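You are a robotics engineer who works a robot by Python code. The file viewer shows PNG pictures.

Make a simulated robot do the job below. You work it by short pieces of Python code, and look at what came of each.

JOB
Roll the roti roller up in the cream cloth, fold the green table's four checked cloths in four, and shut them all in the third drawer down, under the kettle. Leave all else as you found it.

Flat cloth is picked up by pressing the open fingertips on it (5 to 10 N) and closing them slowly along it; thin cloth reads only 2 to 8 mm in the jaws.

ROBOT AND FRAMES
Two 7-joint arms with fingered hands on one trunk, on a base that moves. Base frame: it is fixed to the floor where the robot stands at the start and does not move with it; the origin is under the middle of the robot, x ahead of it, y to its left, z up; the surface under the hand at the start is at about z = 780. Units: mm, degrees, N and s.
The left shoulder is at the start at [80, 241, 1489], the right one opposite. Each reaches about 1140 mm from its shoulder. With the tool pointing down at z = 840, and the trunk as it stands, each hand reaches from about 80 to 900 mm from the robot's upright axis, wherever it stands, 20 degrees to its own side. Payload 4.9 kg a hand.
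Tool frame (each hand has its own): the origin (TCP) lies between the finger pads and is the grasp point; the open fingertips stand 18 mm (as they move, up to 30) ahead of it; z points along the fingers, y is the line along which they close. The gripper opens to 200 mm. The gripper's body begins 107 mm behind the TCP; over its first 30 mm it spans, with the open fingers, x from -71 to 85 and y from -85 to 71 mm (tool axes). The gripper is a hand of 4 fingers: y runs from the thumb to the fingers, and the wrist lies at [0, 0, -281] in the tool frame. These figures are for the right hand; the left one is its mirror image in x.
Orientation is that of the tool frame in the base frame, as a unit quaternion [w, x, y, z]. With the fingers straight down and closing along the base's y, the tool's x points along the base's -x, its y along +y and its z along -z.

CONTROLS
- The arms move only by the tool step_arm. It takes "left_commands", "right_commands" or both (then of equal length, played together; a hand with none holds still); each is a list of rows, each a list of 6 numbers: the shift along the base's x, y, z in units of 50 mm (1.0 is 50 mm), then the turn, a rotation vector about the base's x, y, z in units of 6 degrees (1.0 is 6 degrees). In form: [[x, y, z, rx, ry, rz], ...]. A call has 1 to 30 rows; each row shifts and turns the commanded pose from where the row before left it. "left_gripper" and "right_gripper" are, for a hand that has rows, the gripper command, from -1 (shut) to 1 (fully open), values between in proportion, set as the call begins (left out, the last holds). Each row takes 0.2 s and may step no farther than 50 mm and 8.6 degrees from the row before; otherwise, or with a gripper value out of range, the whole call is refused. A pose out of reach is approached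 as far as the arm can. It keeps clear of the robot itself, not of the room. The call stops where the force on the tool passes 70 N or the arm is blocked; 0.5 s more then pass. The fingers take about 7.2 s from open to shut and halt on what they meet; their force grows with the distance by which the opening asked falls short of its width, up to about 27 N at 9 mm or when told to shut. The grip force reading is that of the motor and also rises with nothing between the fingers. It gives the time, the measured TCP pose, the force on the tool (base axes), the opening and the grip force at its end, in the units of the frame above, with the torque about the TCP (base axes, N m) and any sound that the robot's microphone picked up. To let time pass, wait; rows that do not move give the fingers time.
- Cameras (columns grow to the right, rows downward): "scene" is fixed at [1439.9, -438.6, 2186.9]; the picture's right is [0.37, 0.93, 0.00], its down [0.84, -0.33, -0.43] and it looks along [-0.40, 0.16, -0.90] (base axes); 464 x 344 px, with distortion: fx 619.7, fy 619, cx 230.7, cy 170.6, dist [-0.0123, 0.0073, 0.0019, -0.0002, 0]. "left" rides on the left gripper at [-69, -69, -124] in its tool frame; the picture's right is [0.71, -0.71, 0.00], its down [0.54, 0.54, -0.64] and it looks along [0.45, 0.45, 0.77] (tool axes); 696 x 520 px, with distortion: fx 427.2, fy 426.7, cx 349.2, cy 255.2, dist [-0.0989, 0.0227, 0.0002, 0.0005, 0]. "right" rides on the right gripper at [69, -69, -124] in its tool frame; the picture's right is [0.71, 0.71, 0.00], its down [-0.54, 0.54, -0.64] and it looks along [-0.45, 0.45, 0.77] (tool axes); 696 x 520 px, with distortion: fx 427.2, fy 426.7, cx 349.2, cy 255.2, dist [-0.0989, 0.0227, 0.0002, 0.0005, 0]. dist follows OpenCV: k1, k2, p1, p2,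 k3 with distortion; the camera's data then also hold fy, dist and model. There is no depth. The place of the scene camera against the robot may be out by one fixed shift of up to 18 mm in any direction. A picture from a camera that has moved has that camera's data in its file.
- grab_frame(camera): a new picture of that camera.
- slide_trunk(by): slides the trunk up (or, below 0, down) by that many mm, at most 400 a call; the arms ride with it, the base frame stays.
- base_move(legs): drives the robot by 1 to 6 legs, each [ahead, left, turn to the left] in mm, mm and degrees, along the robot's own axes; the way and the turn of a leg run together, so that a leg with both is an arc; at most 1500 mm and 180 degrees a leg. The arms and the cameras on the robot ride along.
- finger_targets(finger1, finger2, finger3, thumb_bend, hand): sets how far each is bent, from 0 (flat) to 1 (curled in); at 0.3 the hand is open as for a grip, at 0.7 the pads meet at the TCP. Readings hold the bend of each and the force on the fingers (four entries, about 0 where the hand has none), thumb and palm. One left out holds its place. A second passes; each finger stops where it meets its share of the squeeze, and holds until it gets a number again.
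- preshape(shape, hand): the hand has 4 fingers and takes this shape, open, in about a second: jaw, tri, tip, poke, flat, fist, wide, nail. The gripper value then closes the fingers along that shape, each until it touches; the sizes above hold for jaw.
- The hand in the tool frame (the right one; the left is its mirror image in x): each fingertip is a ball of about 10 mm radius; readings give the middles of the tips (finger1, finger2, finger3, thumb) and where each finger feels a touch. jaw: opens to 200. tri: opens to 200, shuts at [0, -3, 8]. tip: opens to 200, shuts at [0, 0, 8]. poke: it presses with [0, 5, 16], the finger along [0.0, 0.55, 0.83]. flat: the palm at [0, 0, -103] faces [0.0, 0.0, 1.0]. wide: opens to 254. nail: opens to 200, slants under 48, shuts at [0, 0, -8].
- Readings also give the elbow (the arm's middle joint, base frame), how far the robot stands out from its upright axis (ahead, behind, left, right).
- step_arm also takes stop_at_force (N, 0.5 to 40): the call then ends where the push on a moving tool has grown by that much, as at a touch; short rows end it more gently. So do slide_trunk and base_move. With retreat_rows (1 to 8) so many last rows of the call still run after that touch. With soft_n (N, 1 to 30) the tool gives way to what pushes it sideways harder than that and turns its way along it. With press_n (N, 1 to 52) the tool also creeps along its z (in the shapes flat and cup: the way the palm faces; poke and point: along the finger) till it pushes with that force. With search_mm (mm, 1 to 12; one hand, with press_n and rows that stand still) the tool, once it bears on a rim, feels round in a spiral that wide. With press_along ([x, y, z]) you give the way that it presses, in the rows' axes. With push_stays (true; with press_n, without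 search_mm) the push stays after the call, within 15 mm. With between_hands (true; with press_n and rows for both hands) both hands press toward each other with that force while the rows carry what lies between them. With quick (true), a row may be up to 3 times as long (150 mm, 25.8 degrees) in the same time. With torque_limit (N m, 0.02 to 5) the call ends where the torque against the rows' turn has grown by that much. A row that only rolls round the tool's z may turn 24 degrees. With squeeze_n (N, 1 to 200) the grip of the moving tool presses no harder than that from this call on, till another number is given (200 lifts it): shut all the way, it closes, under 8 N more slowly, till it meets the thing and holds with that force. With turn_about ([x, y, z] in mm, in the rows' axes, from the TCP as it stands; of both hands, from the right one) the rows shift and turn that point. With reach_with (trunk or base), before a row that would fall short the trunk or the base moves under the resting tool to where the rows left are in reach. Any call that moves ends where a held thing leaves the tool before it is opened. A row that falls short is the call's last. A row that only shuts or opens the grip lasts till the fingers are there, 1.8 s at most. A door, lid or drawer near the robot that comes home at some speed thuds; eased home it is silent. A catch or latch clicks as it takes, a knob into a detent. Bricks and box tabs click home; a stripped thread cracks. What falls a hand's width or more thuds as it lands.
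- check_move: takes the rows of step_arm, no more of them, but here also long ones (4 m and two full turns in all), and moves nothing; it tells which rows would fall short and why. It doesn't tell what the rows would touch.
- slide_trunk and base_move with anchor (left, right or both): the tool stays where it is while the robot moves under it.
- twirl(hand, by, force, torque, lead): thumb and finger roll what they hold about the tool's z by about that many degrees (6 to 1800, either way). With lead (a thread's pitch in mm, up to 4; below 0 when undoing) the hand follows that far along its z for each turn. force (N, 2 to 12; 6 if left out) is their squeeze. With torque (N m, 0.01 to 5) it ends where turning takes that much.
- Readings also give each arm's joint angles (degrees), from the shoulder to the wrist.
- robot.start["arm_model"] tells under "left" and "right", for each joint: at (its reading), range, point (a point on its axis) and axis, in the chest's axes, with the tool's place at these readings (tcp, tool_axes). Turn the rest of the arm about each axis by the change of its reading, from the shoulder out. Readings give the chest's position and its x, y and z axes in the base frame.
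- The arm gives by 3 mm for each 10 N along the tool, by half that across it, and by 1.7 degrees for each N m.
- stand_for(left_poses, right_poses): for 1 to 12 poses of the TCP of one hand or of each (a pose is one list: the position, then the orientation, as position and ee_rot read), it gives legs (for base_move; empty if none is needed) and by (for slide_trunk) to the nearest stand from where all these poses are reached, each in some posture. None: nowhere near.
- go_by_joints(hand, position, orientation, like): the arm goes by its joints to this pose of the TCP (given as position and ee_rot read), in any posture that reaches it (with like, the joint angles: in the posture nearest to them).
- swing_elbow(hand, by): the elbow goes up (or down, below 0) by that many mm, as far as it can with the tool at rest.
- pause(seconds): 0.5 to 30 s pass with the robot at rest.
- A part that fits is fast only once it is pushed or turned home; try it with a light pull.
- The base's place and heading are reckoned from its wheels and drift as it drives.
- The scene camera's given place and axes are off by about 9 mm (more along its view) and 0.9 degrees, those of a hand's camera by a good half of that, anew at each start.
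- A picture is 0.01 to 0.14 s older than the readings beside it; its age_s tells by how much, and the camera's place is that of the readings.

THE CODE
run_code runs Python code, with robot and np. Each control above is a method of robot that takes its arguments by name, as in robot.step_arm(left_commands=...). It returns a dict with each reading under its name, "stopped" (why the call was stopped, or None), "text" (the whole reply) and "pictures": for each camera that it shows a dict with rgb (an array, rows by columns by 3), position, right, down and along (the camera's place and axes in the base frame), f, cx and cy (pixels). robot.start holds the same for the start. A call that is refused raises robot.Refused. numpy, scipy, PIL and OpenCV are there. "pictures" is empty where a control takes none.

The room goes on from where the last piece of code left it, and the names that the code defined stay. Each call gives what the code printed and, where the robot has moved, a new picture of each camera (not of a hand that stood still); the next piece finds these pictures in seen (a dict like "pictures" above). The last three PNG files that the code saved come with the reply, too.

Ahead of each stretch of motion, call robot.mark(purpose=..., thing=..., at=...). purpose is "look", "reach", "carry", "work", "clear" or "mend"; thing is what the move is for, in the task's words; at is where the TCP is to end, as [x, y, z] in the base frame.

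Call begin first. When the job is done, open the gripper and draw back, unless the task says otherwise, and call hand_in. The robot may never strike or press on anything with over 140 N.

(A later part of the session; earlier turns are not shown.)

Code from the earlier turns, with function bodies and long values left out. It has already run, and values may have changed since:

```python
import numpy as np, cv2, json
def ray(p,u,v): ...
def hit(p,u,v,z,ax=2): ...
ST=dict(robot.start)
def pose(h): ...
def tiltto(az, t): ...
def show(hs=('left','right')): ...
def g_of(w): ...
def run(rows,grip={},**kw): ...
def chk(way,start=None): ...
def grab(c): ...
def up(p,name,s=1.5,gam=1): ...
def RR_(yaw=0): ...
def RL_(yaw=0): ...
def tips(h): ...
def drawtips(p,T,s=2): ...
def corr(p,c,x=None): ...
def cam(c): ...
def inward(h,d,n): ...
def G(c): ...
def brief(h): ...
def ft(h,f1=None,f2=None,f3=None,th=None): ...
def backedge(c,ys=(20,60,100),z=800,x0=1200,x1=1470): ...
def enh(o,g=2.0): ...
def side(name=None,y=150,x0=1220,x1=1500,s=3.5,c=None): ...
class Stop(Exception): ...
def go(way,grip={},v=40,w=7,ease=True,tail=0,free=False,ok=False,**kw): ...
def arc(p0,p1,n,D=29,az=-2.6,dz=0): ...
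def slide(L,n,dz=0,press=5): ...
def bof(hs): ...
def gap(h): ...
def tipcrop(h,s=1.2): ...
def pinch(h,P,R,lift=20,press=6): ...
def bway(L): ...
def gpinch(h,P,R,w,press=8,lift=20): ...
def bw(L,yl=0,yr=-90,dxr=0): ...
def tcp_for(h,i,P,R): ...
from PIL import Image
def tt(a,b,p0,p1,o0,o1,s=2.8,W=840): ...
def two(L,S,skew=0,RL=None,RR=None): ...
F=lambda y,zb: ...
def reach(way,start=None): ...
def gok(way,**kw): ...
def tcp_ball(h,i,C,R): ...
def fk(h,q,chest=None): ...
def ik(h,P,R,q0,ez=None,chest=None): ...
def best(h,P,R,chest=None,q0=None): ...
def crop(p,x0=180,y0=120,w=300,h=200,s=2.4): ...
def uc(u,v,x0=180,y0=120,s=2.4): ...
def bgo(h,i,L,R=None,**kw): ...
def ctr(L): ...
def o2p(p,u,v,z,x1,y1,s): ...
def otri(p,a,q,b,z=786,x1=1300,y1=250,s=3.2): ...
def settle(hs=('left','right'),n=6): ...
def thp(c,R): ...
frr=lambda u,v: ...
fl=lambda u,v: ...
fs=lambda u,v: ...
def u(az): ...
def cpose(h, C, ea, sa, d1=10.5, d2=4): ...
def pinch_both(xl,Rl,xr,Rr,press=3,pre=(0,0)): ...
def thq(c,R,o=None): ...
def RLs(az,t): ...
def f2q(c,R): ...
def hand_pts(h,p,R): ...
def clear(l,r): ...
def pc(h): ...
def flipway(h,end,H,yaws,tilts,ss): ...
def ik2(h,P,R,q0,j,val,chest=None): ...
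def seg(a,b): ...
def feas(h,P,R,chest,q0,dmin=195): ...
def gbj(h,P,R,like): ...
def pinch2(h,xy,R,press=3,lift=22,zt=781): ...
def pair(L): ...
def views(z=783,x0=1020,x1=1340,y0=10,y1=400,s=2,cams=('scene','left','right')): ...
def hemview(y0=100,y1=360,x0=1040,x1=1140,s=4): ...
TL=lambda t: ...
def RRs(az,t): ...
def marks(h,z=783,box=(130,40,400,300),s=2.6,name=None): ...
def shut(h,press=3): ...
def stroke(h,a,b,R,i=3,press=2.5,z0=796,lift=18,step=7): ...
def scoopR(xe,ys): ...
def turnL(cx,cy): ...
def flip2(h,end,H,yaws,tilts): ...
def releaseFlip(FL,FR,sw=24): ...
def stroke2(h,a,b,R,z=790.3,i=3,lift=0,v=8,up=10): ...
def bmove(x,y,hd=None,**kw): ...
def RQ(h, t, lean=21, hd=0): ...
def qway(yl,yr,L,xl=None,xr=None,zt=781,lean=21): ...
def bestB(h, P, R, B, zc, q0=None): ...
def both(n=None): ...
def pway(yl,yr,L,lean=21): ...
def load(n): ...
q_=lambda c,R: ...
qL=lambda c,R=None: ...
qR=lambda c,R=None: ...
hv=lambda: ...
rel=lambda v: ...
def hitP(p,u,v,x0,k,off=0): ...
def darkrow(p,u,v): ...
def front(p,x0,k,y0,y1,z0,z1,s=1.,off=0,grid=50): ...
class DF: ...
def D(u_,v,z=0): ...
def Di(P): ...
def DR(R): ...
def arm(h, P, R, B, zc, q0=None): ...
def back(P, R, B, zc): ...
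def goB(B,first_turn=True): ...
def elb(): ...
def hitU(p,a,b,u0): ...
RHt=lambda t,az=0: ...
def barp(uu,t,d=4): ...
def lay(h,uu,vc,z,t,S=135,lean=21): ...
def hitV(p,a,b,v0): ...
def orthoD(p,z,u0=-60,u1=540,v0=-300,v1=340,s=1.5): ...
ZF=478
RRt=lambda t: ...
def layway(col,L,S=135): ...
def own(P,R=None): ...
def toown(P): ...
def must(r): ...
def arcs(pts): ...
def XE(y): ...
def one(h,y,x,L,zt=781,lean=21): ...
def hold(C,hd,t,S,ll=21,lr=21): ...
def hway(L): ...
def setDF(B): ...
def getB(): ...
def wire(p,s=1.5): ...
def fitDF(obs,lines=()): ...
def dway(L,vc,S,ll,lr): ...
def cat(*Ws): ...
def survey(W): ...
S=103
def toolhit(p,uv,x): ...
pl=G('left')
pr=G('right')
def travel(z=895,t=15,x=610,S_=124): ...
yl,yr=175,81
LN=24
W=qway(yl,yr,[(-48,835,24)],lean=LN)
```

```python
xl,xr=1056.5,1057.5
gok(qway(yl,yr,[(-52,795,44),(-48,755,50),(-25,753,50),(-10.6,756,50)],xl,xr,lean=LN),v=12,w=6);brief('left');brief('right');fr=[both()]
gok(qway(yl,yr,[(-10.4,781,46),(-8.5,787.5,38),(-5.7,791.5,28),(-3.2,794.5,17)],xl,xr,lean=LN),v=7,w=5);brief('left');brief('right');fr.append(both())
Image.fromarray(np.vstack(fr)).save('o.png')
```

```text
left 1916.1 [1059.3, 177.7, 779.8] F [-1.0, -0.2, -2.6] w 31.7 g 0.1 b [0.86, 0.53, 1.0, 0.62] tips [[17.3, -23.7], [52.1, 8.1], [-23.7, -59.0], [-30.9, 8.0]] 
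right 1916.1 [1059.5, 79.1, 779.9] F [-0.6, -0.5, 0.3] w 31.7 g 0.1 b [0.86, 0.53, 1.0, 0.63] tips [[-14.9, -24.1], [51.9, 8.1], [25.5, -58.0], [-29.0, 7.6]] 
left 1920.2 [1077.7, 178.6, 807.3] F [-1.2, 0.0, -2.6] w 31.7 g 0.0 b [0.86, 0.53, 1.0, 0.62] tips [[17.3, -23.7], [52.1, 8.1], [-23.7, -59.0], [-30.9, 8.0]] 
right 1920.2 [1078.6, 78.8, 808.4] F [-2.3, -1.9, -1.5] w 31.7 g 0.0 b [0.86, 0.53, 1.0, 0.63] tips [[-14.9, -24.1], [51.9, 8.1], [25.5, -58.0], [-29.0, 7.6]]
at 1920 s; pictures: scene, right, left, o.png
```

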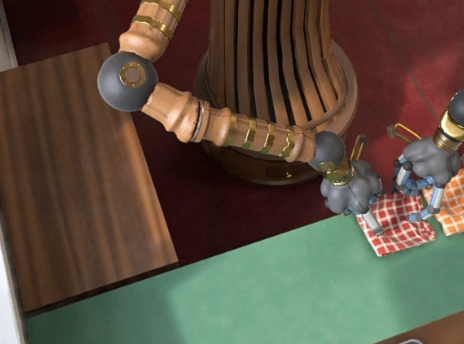

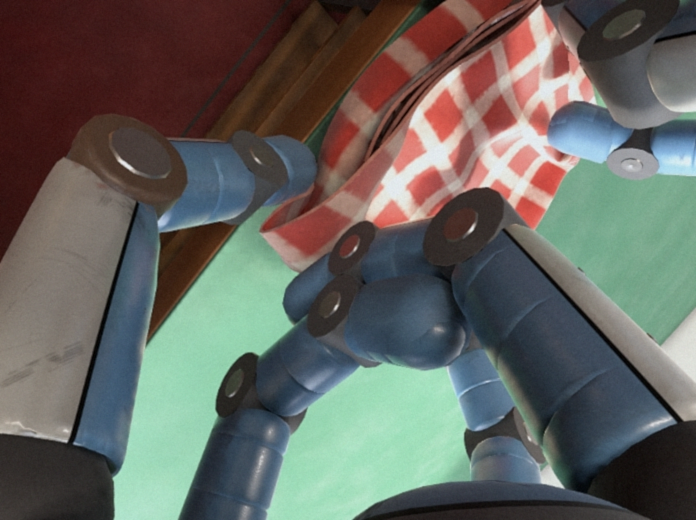

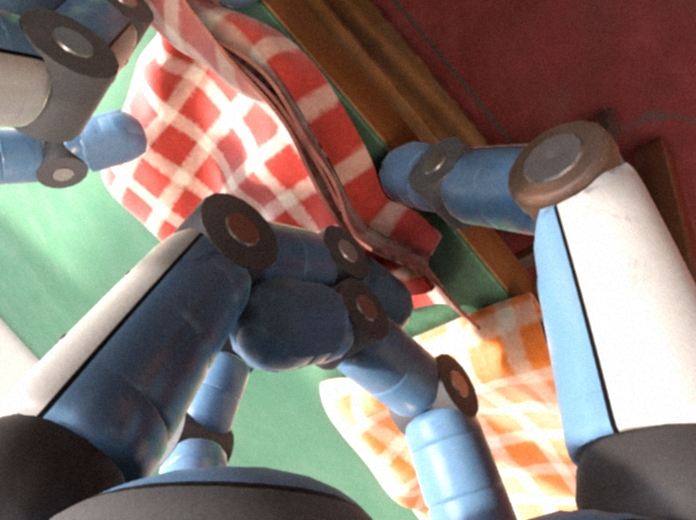

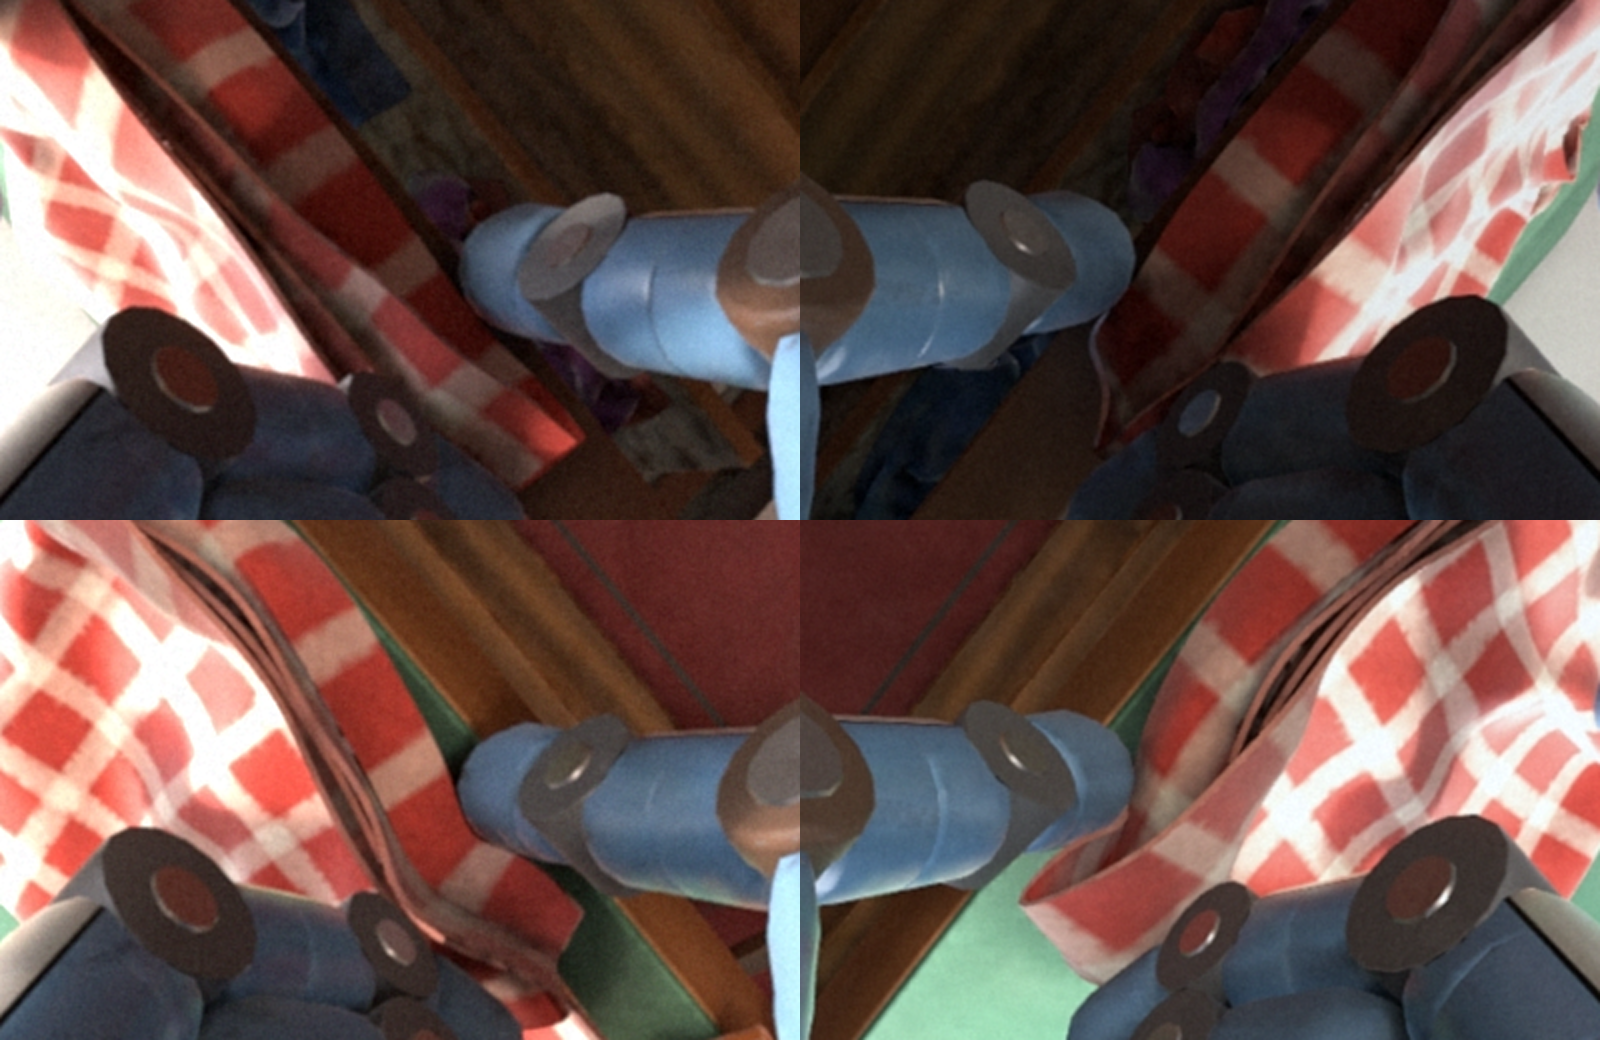

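```python
ft('right',None,.60,None,None);ft('left',None,.60,None,None)
W=qway(yl,yr,[(-4,794,6)],xl,xr,lean=LN)
gok(W,v=6,w=5);brief('left');brief('right')
ft('right',None,.68,None,.64);ft('left',None,.68,None,.64);f0=both()
ft('right',None,.70,None,.70);ft('left',None,.70,None,.70)
ft('right',None,.77,None,.75);ft('left',None,.77,None,.75);print(gap('left'),gap('right'),pc('left').round(),pc('right').round())
Image.fromarray(np.vstack([f0,both()])).save('o.png')
```

```text
right 1921.4 [1078.6, 78.8, 808.4] F [-2.3, -1.9, -1.6] w 26.6 g 0.1 b [0.86, 0.6, 1.0, 0.63] tips [[-14.9, -24.1], [36.3, 8.0], [25.5, -58.0], [-25.7, 5.0]] 
left 1922.7 [1077.7, 178.4, 807.4] F [-1.1, -0.4, -2.5] w 27.0 g 0.0 b [0.86, 0.6, 1.0, 0.63] tips [[17.3, -23.7], [35.0, 8.0], [-23.7, -59.0], [-26.2, 4.6]] 
left 1924.2 [1079.1, 177.4, 802.8] F [-2.0, 0.3, -1.6] w 26.6 g 0.1 b [0.86, 0.6, 1.0, 0.63] tips [[17.3, -23.7], [35.0, 8.0], [-23.7, -59.0], [-24.7, 5.4]] 
right 1924.2 [1078.9, 78.4, 802.5] F [-1.3, -1.6, -1.1] w 26.3 g 0.0 b [0.86, 0.6, 1.0, 0.63] tips [[-14.9, -24.1], [34.5, 7.7], [25.5, -58.0], [-25.7, 5.0]] 
right 1925.6 [1079.3, 78.5, 802.6] F [-1.1, -1.3, -0.7] w 24.1 g 0.1 b [0.86, 0.67, 1.0, 0.65] tips [[-14.9, -24.1], [15.8, 8.7], [25.5, -58.0], [-21.1, 5.0]] 
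left 1926.8 [1079.2, 177.4, 802.6] F [-2.1, 0.1, -1.7] w 24.1 g 0.2 b [0.86, 0.66, 1.0, 0.65] tips [[17.3, -23.7], [18.0, 9.3], [-23.7, -59.0], [-21.0, 4.5]] 
right 1927.7 [1079.3, 78.4, 802.7] F [-1.0, -1.3, -0.2] w 22.0 g 0.2 b [0.86, 0.68, 1.0, 0.7] tips [[-14.9, -24.1], [13.6, 9.7], [25.5, -58.0], [-9.0, 7.0]] 
left 1929.1 [1079.1, 177.4, 802.7] F [-2.5, 0.1, -1.3] w 20.9 g 0.0 b [0.86, 0.69, 1.0, 0.7] tips [[17.3, -23.7], [12.4, 9.2], [-23.7, -59.0], [-8.6, 6.9]] 
right 1930.0 [1079.3, 78.5, 802.5] F [-1.0, -1.2, -0.9] w 20.9 g 0.0 b [0.86, 0.69, 1.0, 0.7] tips [[-17.2, -24.1], [12.8, 8.7], [25.5, -58.0], [-8.1, 5.3]] 
left 1931.2 [1079.1, 177.4, 802.7] F [-2.6, -0.3, -1.2] w 20.2 g 0.1 b [0.86, 0.69, 1.0, 0.7] tips [[17.3, -23.7], [12.4, 9.2], [-23.7, -59.0], [-7.7, 5.9]] 
20.370076092150466 21.186316338618187 [1082.  175.  796.] [1082.   82.  797.]
at 1931 s; pictures: scene, right, left, o.png
```

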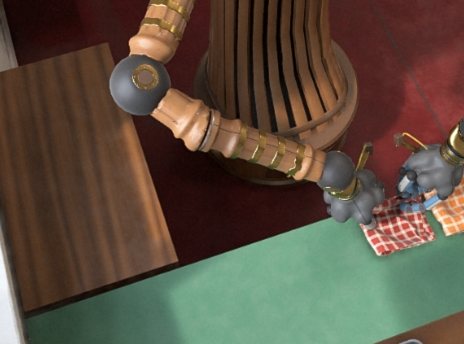

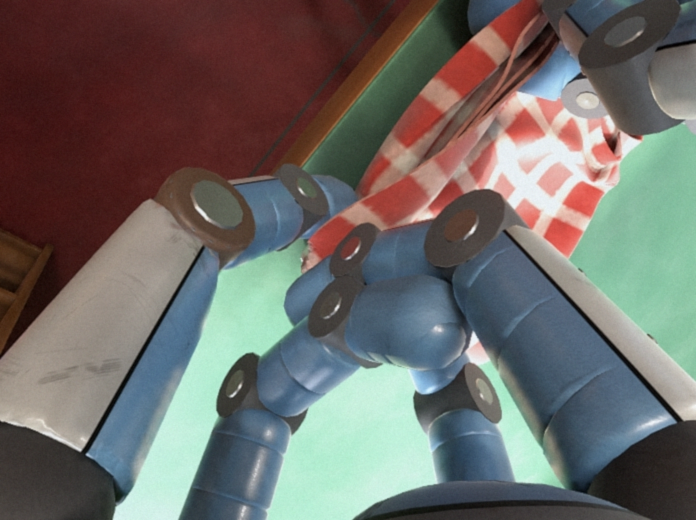

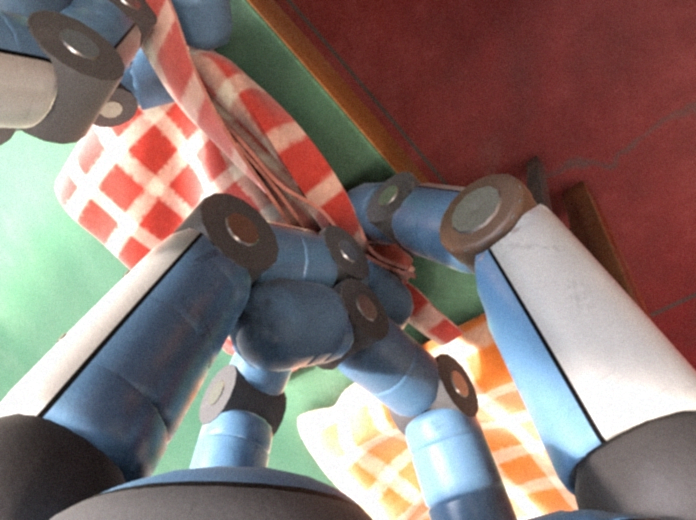

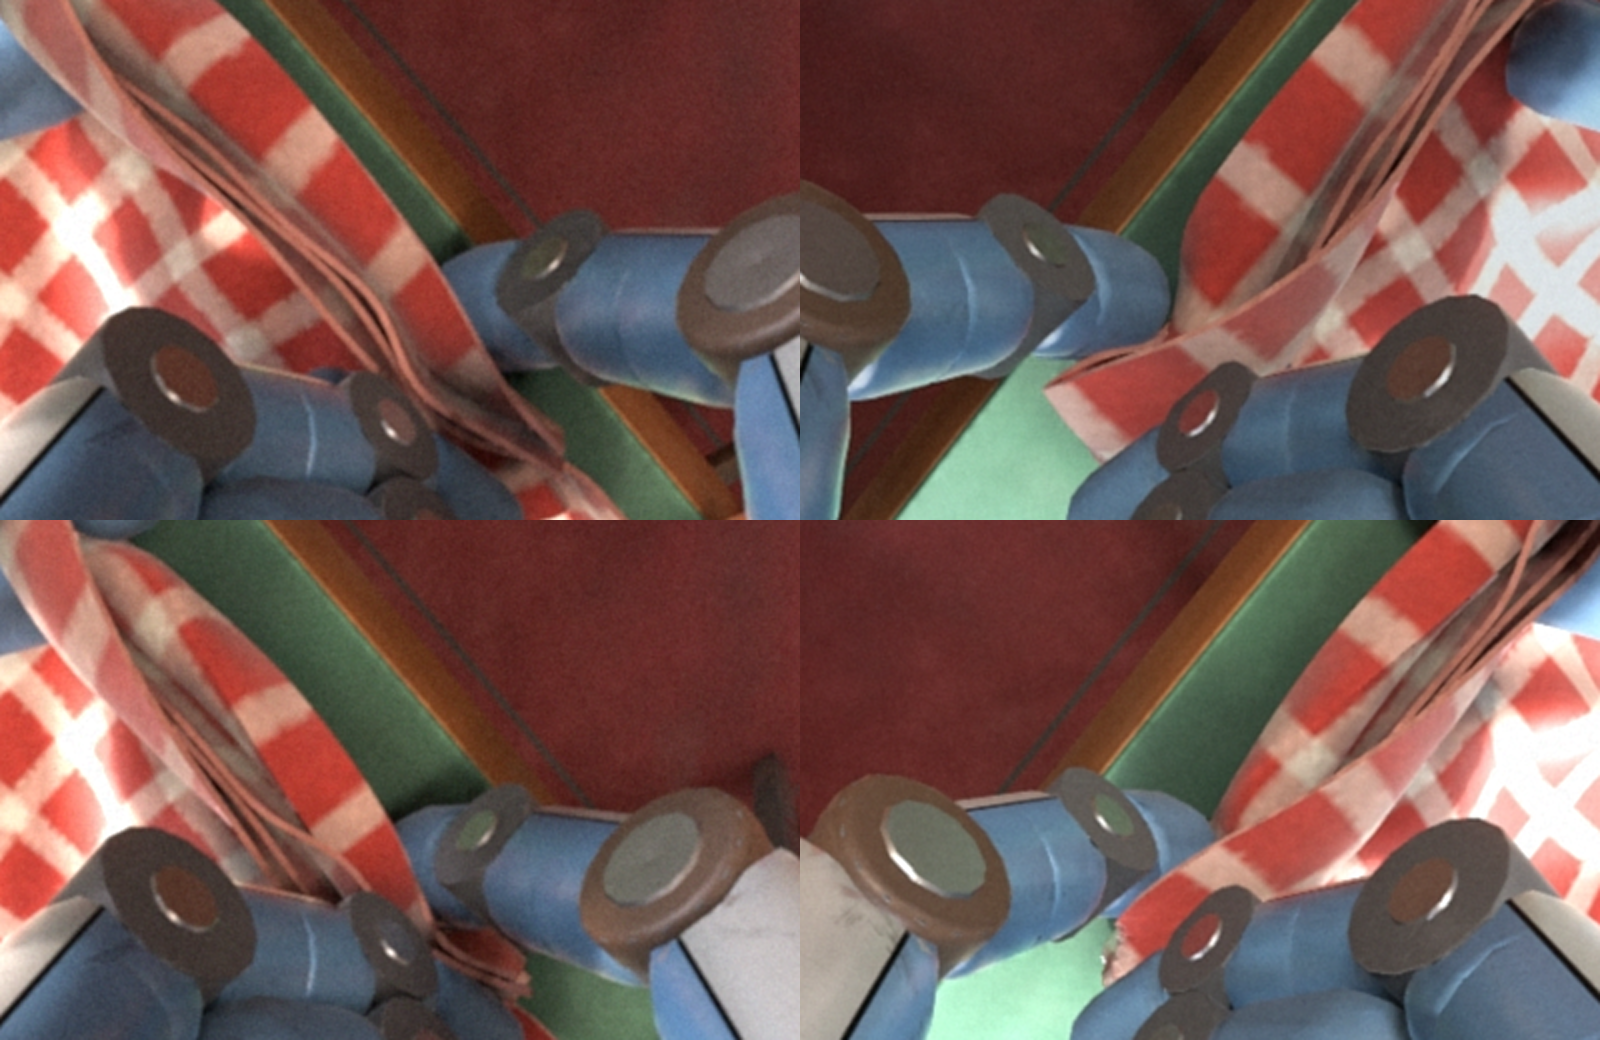

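```python
robot.mark(purpose='carry',thing='red checked cloth',at=[float(v) for v in D(338,105,520)])
c=(pc('left')+pc('right'))/2;S=97
gok(hway([(c+[1,0,14],0,10,95,LN,LN),(c+[7,0,36],0,14,S,LN,LN),(c+[24,0,82],0,14,S,LN,LN)]),v=13,w=5)
brief('left');brief('right');print(gap('left'),gap('right'),np.linalg.norm(pc('left')-pc('right')))
p=G('scene');Image.fromarray(crop(p,294,110,170,160,5)).save('s.png')
Image.fromarray(both()).save('o.png')
```

```text
left 1933.3 [1101.4, 178.5, 884.1] F [-1.3, -2.7, -2.4] w 19.8 g 0.1 b [0.86, 0.69, 1.0, 0.7] tips [[17.3, -23.7], [13.1, 9.1], [-23.7, -59.0], [-6.7, 6.3]] 
right 1933.3 [1101.9, 77.9, 884.4] F [0.2, 1.9, -1.5] w 20.9 g 0.1 b [0.86, 0.69, 1.0, 0.7] tips [[-17.2, -24.1], [12.8, 8.7], [25.5, -58.0], [-8.1, 5.3]] 
19.999249985936974 21.186316338618187 94.14683192968945
at 1933 s; pictures: scene, right, left, s.png, o.png
```

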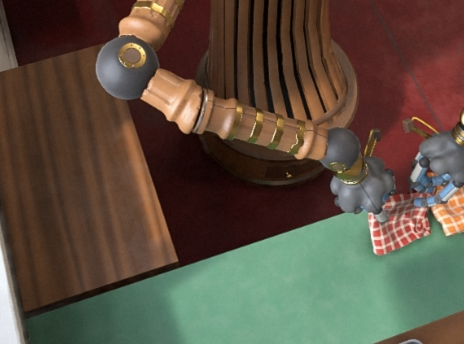

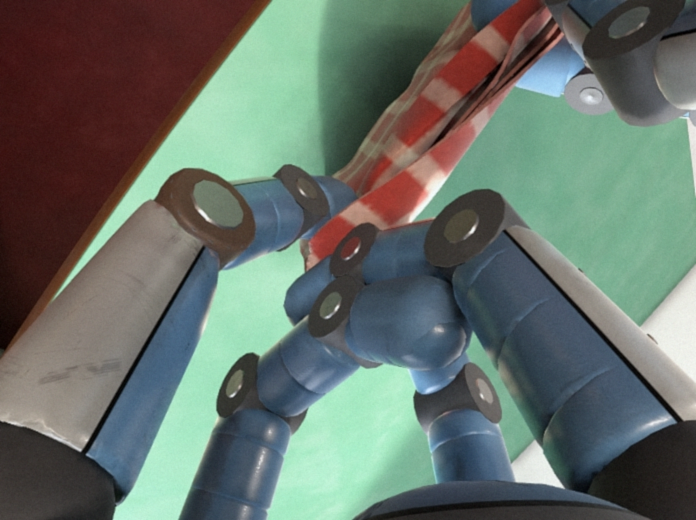

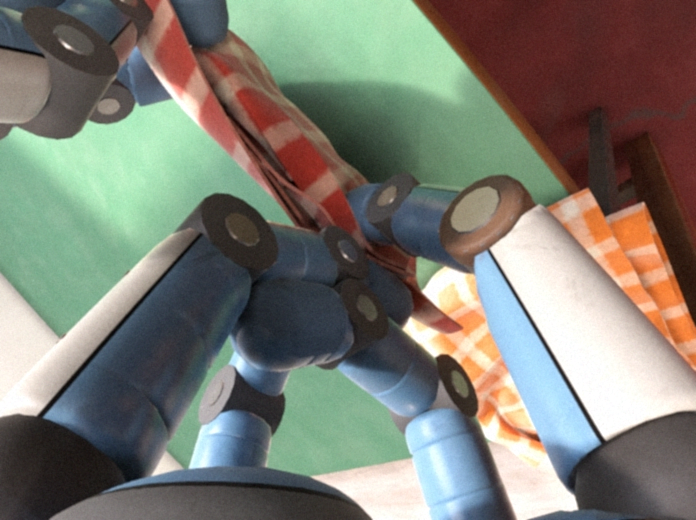

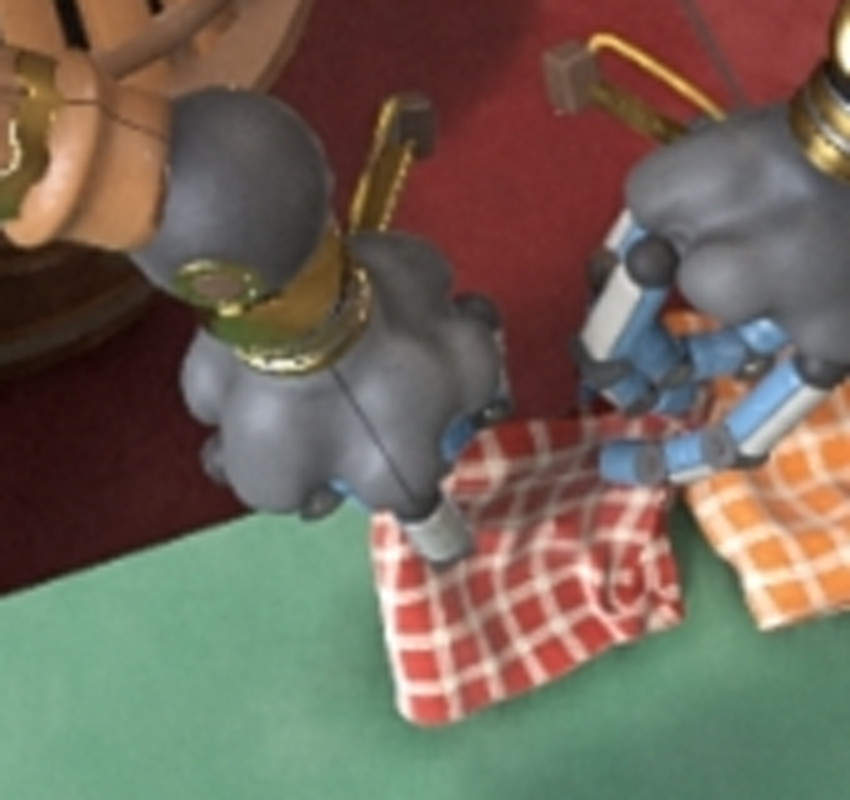

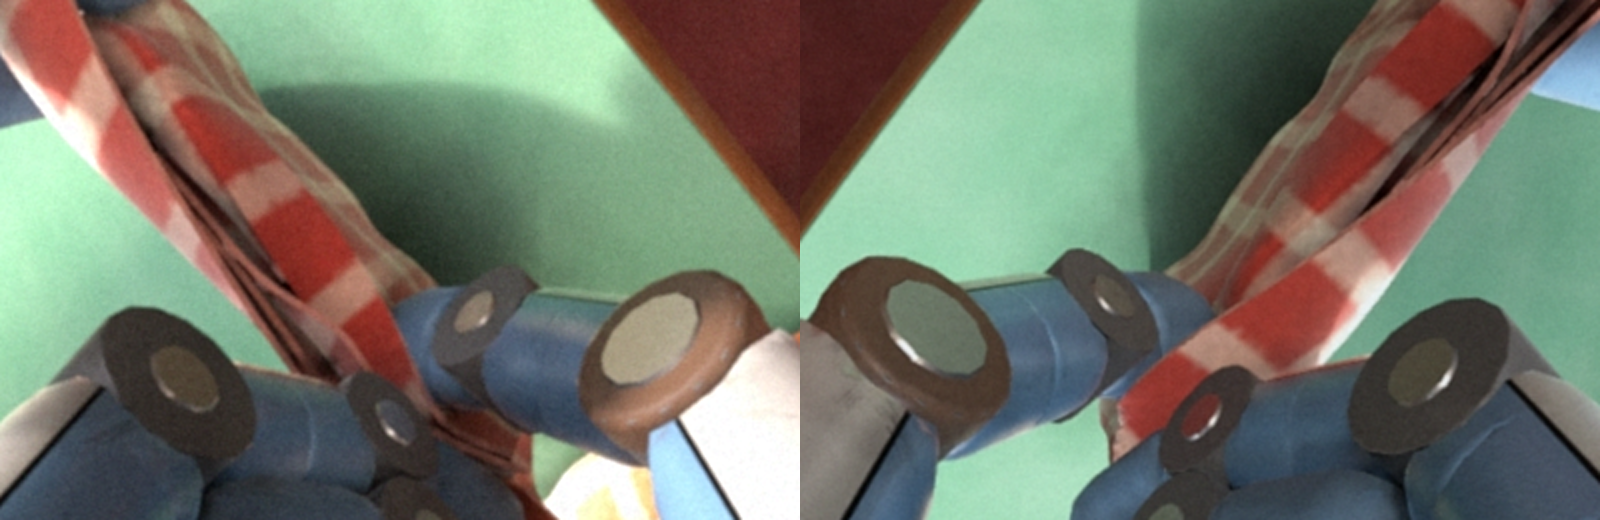

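```python
S=95;H=ST['robot x, y, heading'][2]
gok(hway([((1118,135,920),0,14,S,LN,LN),((1095,155,958),2,16,S,LN,LN),(own((630,0,965)),H,20,S,LN,LN)]),v=20,w=5)
brief('left');brief('right');print(gap('left'),gap('right'),np.linalg.norm(pc('left')-pc('right')))
p=G('scene');Image.fromarray(crop(p,294,60,170,180,5)).save('s.png')
print(toown(ST['left_elbow']).round(),toown(ST['right_elbow']).round())
if max(gap('left'),gap('right'))<24:
    must(robot.base_move(legs=arcs([(290,190,106),(60,104,105)])));print(ST['robot x, y, heading'],ST['clock'],gap('left'),gap('right'))
    setDF((767,577,ST['robot x, y, heading'][2]%360-180+2.5));pl=G('left');pr=G('right')
    Image.fromarray(wire(pl)).save('a.png');Image.fromarray(wire(pr)).save('b.png')
```

```text
left 1936.1 [997.0, 258.4, 971.2] F [-0.8, -3.5, -2.3] w 19.8 g 0.1 b [0.86, 0.68, 1.0, 0.7] tips [[17.3, -23.7], [13.1, 9.1], [-23.7, -59.0], [-6.7, 6.3]] 
right 1936.1 [1005.2, 157.9, 970.8] F [0.3, 0.7, 0.1] w 20.9 g 0.1 b [0.86, 0.69, 1.0, 0.7] tips [[-17.2, -24.1], [12.8, 8.7], [25.5, -58.0], [-8.1, 5.3]] 
19.999249985936974 21.186316338618187 94.41483104934812
[ 382.  542. 1125.] [ 412. -545. 1321.]
[59.3, 123.4, -151.7] 1945.3 19.665451939886864 21.76166353935287
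at 1946 s; pictures: scene, right, left, s.png, a.png, b.png
```

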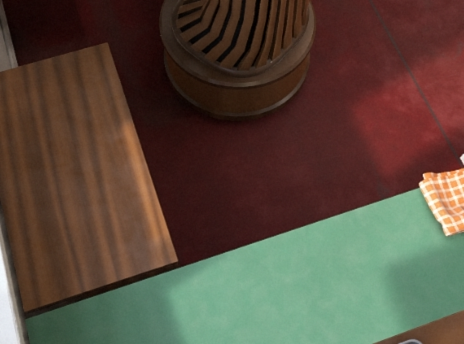

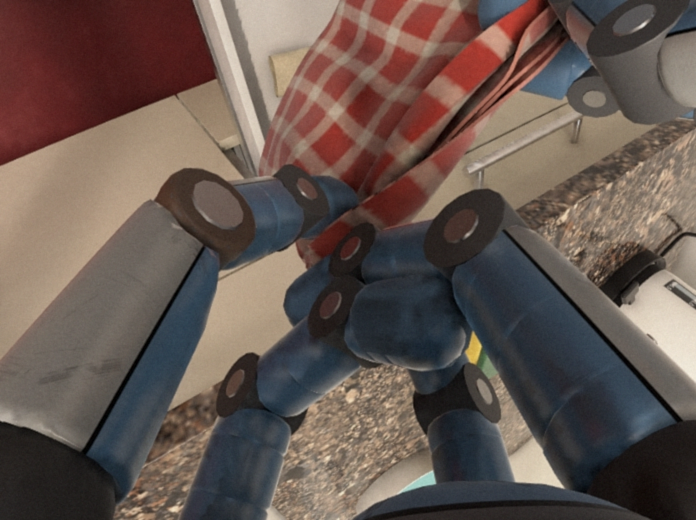

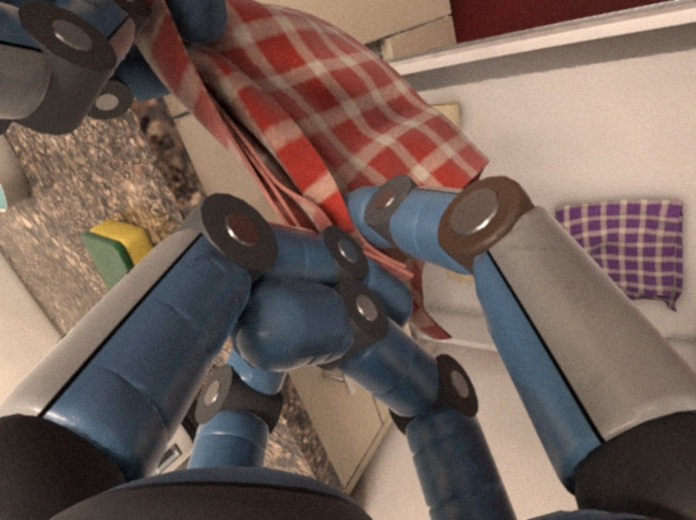

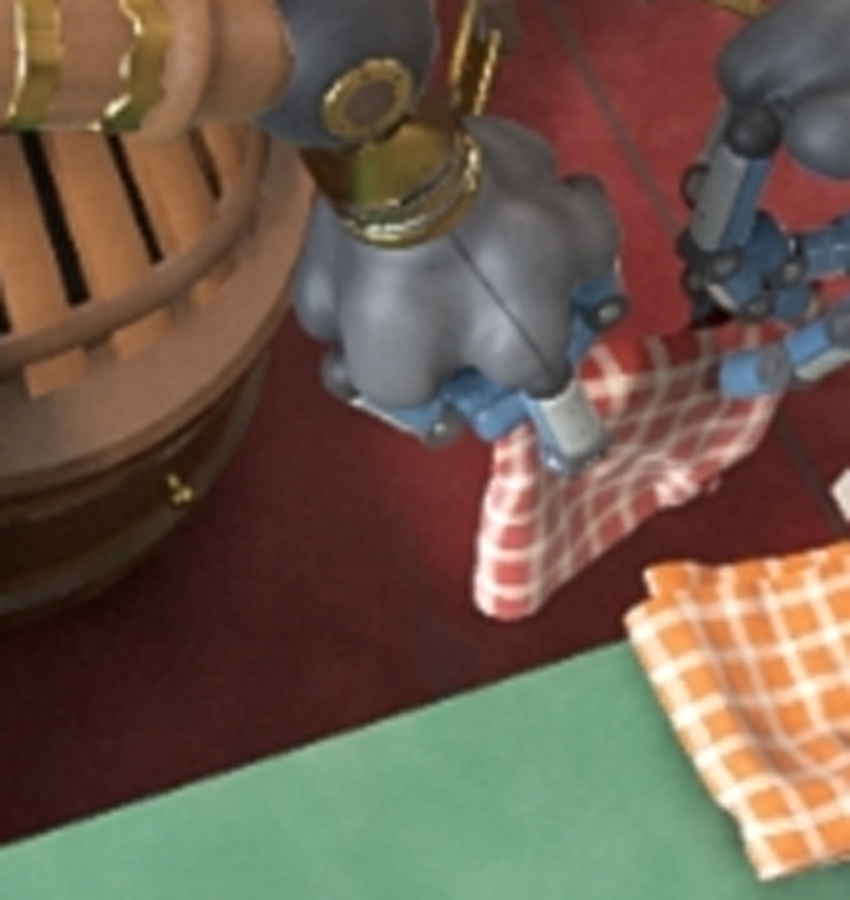

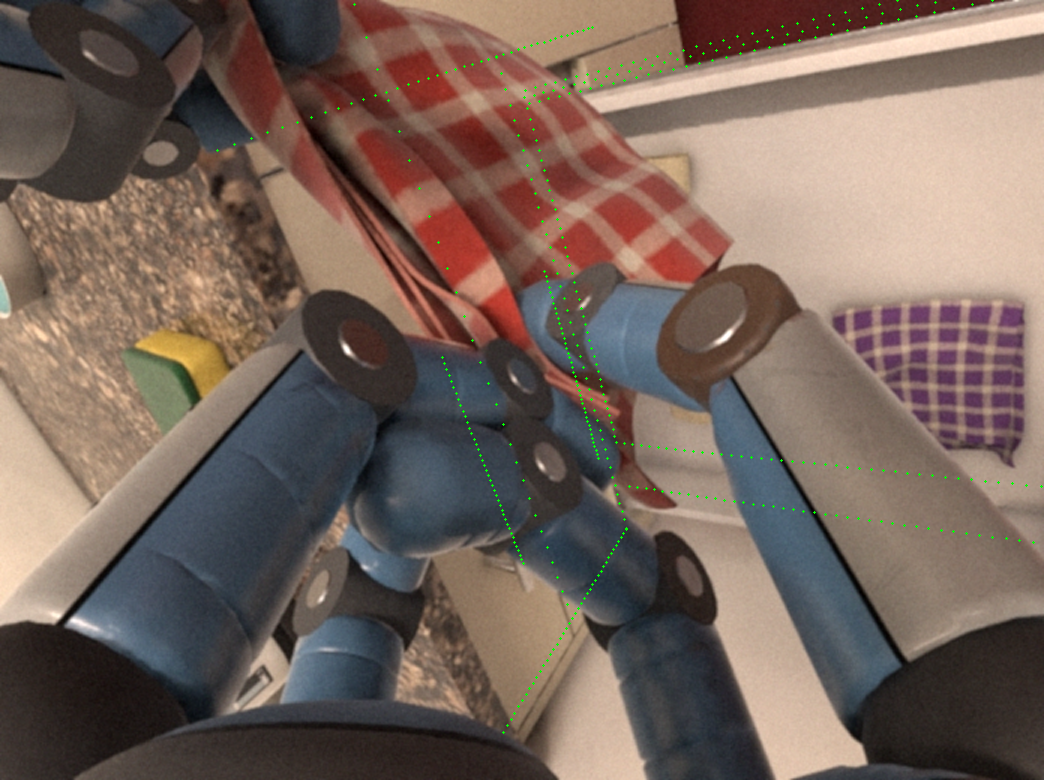

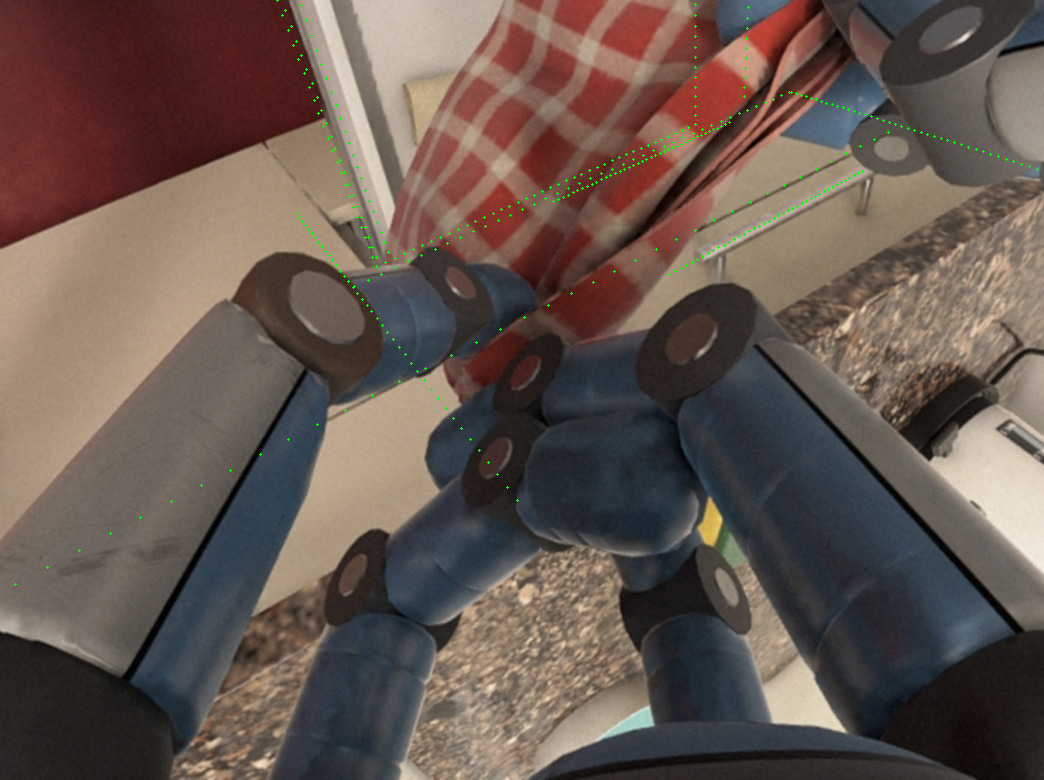

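```python
fitDF([(pr,(698,250),(52,120,803)),(pl,(1023,303),(398,20,486))],
      [(pr,(264,145),'vgap'),(pr,(345,230),'vgap'),(pr,(327,0),'rt_in'),(pr,(393,225),'rt_in'),(pl,(590,111),'rt_in'),(pl,(1044,28),'rt_in'),(pl,(262,178),'vgap'),(pl,(672,23),'vgap'),(pr,(865,170),'bar1'),(pl,(530,708),'lgap')])
Image.fromarray(np.hstack([wire(pl,1.25),wire(pr,1.25)])).save('a.png');elb()
B=getB();VC=102
mid=hway([(D(250,190,840),DF.a+180+B[2]/2,22,S,26,21)])
WA=cat(mid,dway([(215,230,27),(178,150,32)],VC,S,29,18))
WB=dway([(180,122,32),(245,103,29),(295,80,25),(325,56,22),(338,40,20)],VC,S,29,18)
survey(cat(WA,WB));print(reach(cat(WA,WB)))
```

```text
(np.float64(766.5), np.float64(599.4), np.float64(30.85)) [-2.8  7.   1.   0.2  0.2 -4.3 -1.7 -6.1 -2.5 -0.1 -0.5 -0.5 -0.2  0.6]
elbows [ 719.  -56. 1125.] [ 142.  867. 1322.] tcp [260.5 243.5 970.9] [209.1 331.3 971.1]
left [(37, 110, [795, -45, 1064], 0.0), (51, 72, [729, 0, 1010], 0.0), (53, 55, [682, 38, 984], 0.0), (48, 50, [670, 51, 977], 0.0), (56, 59, [729, 43, 961], 0.0), (52, 62, [760, 43, 953], 0.0), (50, 61, [770, 46, 948], 0.0), (51, 59, [768, 49, 946], 0.0)]
right [(30, 117, [140, 728, 1186], 0.0), (37, 91, [201, 599, 1097], 0.0), (33, 79, [228, 588, 1059], 0.0), (32, 75, [240, 583, 1044], 0.0), (33, 77, [256, 575, 1027], 0.0), (34, 77, [273, 571, 1010], 0.0), (34, 75, [289, 567, 995], 0.0), (35, 73, [297, 566, 988], 0.0)]
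clear [47, 48, 48, 48, 48, 48, 48, 48]
True
at 1946 s; pictures: scene, a.png
```

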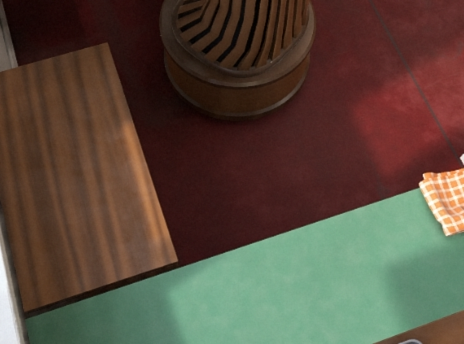

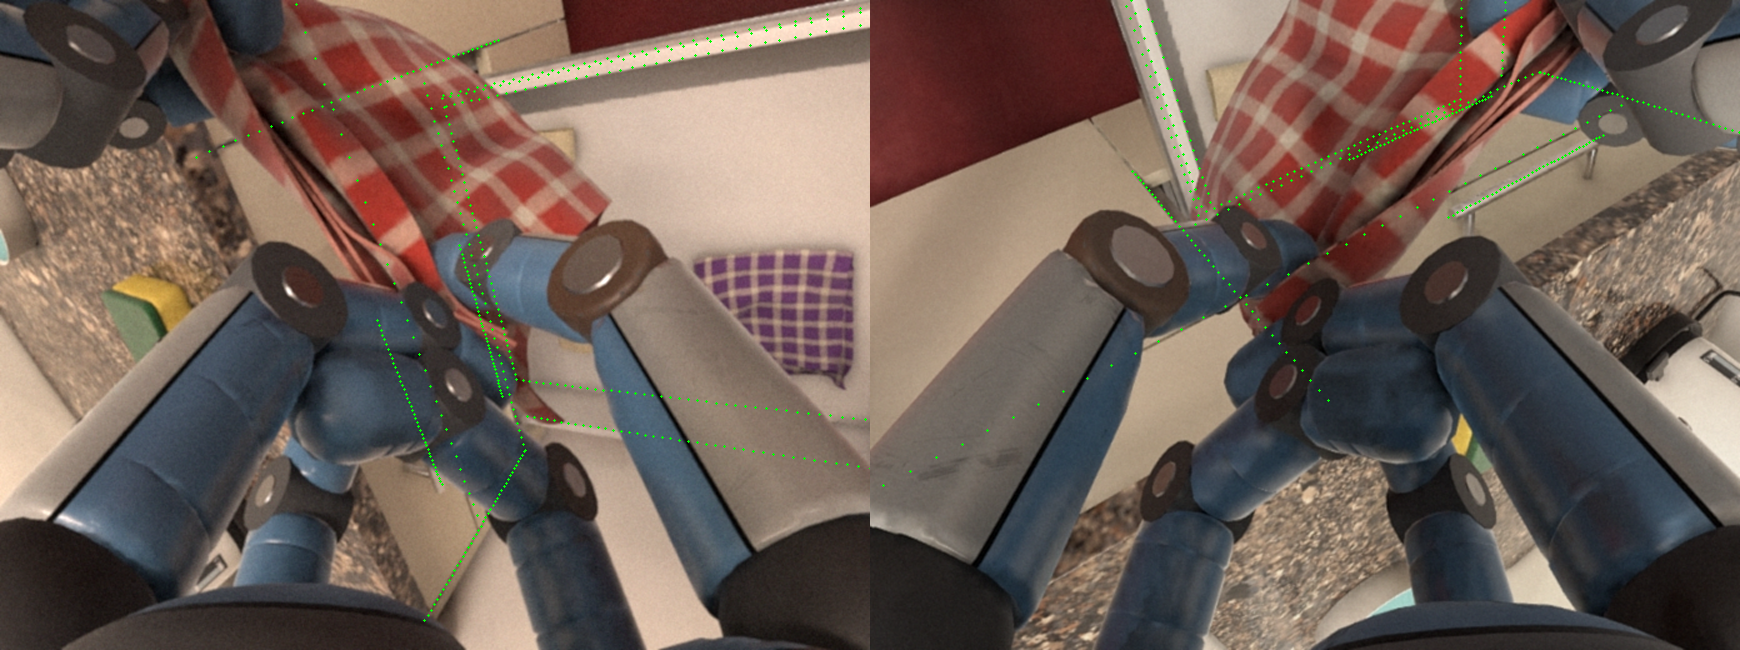

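```python
VC=112
WA=cat(mid,dway([(215,230,27),(178,150,32)],VC,S,29,18))
gok(WA,v=22,w=4);brief('left');brief('right');elb();print(gap('left'),gap('right'),Di(pc('left')).round(),Di(pc('right')).round())
pl=G('left');pr=G('right')
Image.fromarray(np.hstack([wire(pl,1.25),wire(pr,1.25)])).save('a.png')
```

```text
left 1950.5 [-546.2, -389.0, 631.1] F [2.0, 3.1, -2.2] w 19.1 g 0.0 b [0.86, 0.68, 1.0, 0.7] tips [[17.3, -23.7], [13.4, 8.8], [-23.7, -59.0], [-5.8, 5.5]] 
right 1950.5 [-542.4, -287.6, 632.8] F [-0.4, -2.5, 1.9] w 20.9 g 0.0 b [0.86, 0.69, 1.0, 0.7] tips [[-17.2, -24.1], [12.9, 9.0], [25.5, -58.0], [-8.1, 5.3]] 
elbows [690.  30. 994.] [ 220.  600. 1062.] tcp [184.4  60.6 631.1] [183.7 162.1 632.8]
19.54712255039089 21.33190099358236 [178.  65. 628.] [178. 159. 628.]
at 1951 s; pictures: scene, right, left, a.png
```

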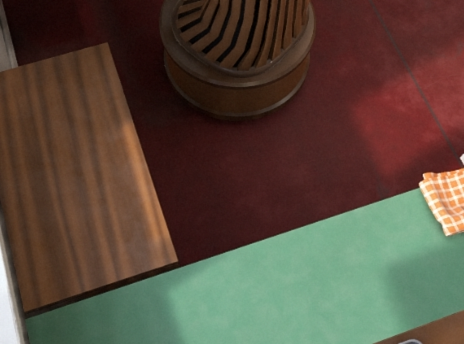

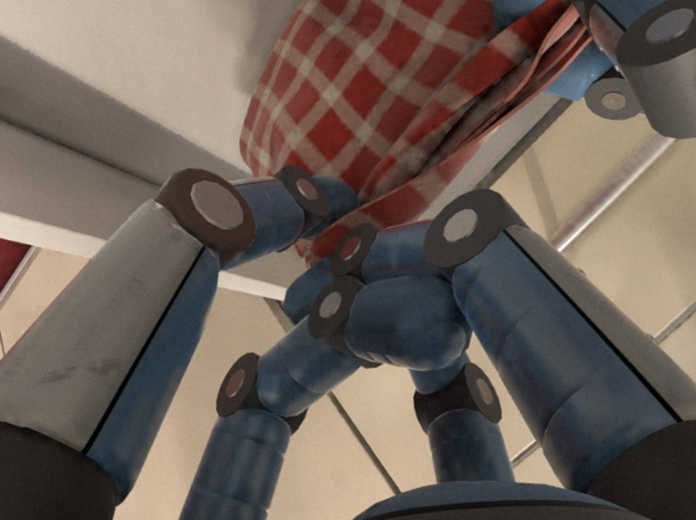

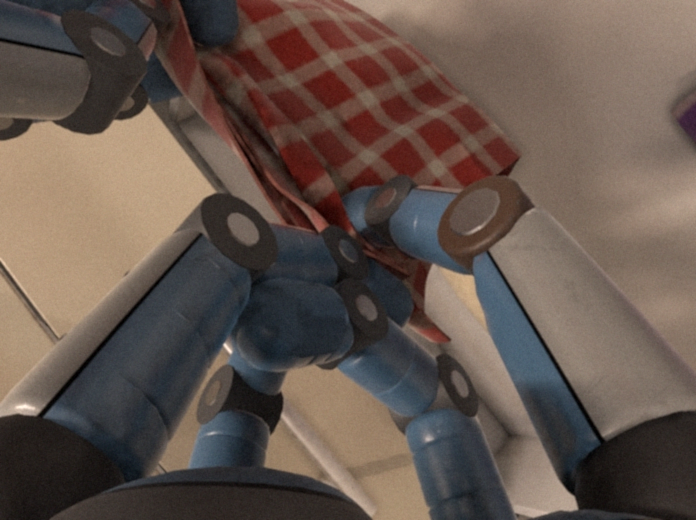

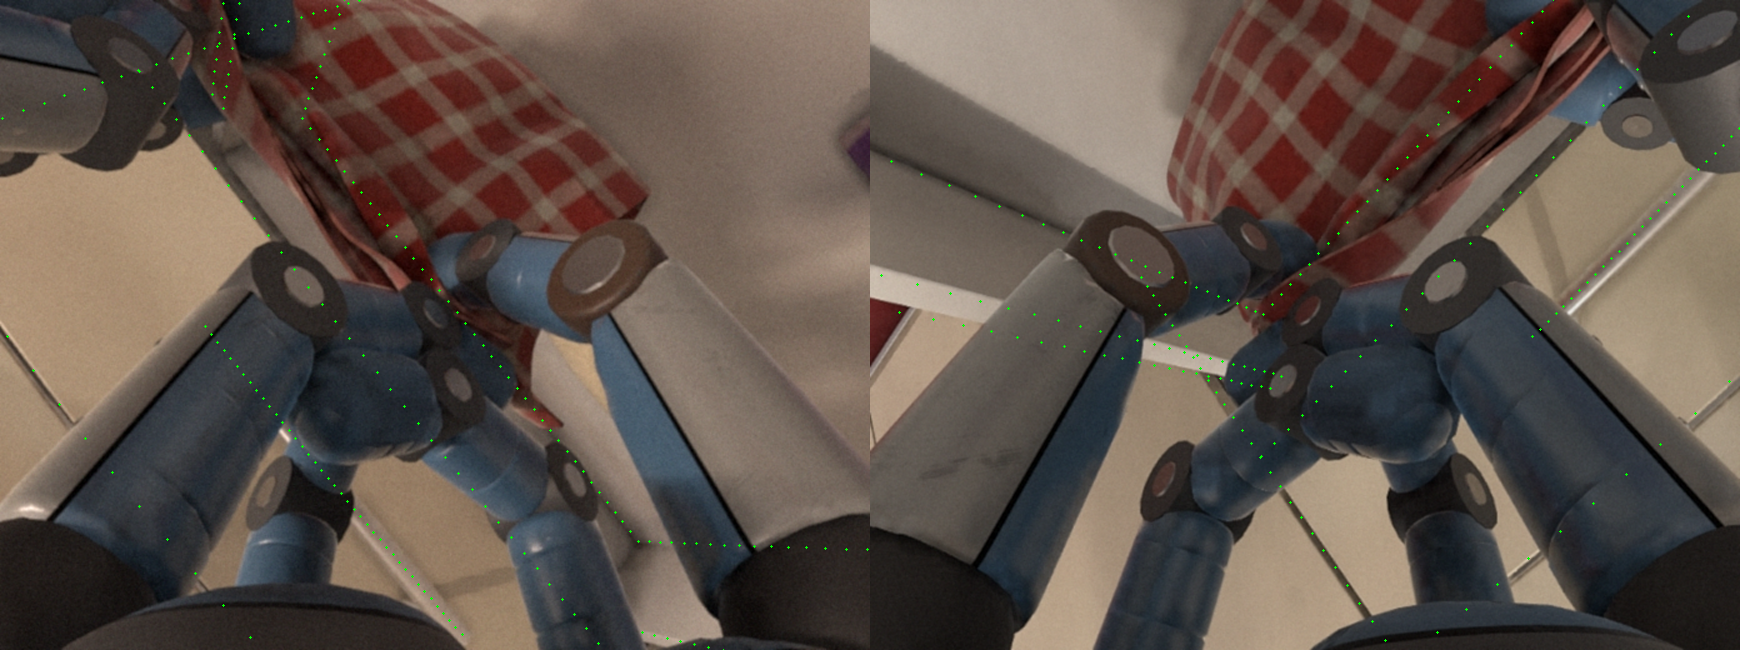

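```python
P_,R_=pose('right')
def toolhit2(p,uv,y):
    o=R_.inv().apply(p['position']-P_);r=R_.inv().apply(ray(p,*uv));return o+r*(y-o[1])/r[1]
print('f3 knuckle',toolhit2(pr,(236,383),-13).round(),'f1 knuckle',toolhit2(pr,(461,225),-13).round())
for uv in [(0,213),(105,240),(220,268),(285,288),(0,240),(88,262)]: print(uv,Di(hit(pr,*uv,558)).round())
print([Di(hit(pl,518,160,z)).round() for z in (485,500,515)],[Di(hit(pr,240,150,z)).round() for z in (485,500,515)])
e=dway([(338,40,20)],VC,S,29,18)['right'][0]
for q in [(-22,0,-50),(-45,0,-110),(-69,0,-125),(-69,0,-107)]: print(q,Di(e[0]+e[1].apply(q)).round())
```

```text
f3 knuckle [-34. -13. -52.] f1 knuckle [ 46. -13. -51.]
(0, 213) [253. 241. 558.]
(105, 240) [210. 241. 558.]
(220, 268) [140. 239. 558.]
(285, 288) [ 76. 242. 558.]
(0, 240) [248. 253. 558.]
(88, 262) [211. 254. 558.]
[array([161.,  34., 485.]), array([171.,  36., 500.]), array([181.,  38., 515.])] [array([121., 191., 485.]), array([134., 188., 500.]), array([146., 184., 515.])]
(-22, 0, -50) [357. 198. 562.]
(-45, 0, -110) [374. 239. 609.]
(-69, 0, -125) [377. 266. 615.]
(-69, 0, -107) [371. 261. 599.]
at 1951 s; pictures: none, as the robot has not moved
```

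```python
WB=dway([(182,122,32),(245,103,29),(295,80,25),(325,56,22),(338,40,20)],VC,S,29,18)
gok({h:WB[h][:3] for h in WB},v=12,w=4);f0=np.hstack([G('left')['rgb'],G('right')['rgb']])
r=gok({h:WB[h][3:] for h in WB},v=8,w=4,stop_at_force=8,ok=True);brief('left');brief('right');elb()
pl=G('left');pr=G('right')
Image.fromarray(np.vstack([f0,np.hstack([pl['rgb'],pr['rgb']])])).save('a.png')
```

```text
left 1957.7 [-388.4, -395.9, 522.9] F [2.2, 2.0, -2.6] w 19.1 g 0.0 b [0.86, 0.68, 1.0, 0.7] tips [[17.3, -23.7], [13.3, 9.2], [-23.7, -59.0], [-5.8, 5.5]] 
right 1957.7 [-383.1, -294.8, 524.7] F [-0.6, -1.4, 0.2] w 20.9 g 0.0 b [0.86, 0.69, 1.0, 0.7] tips [[-17.2, -24.1], [12.9, 9.0], [25.5, -58.0], [-8.1, 5.3]] 
elbows [772.  39. 960.] [289. 575. 991.] tcp [342.3  60.7 522.9] [343.1 161.9 524.7]
at 1958 s; pictures: scene, right, left, a.png
```

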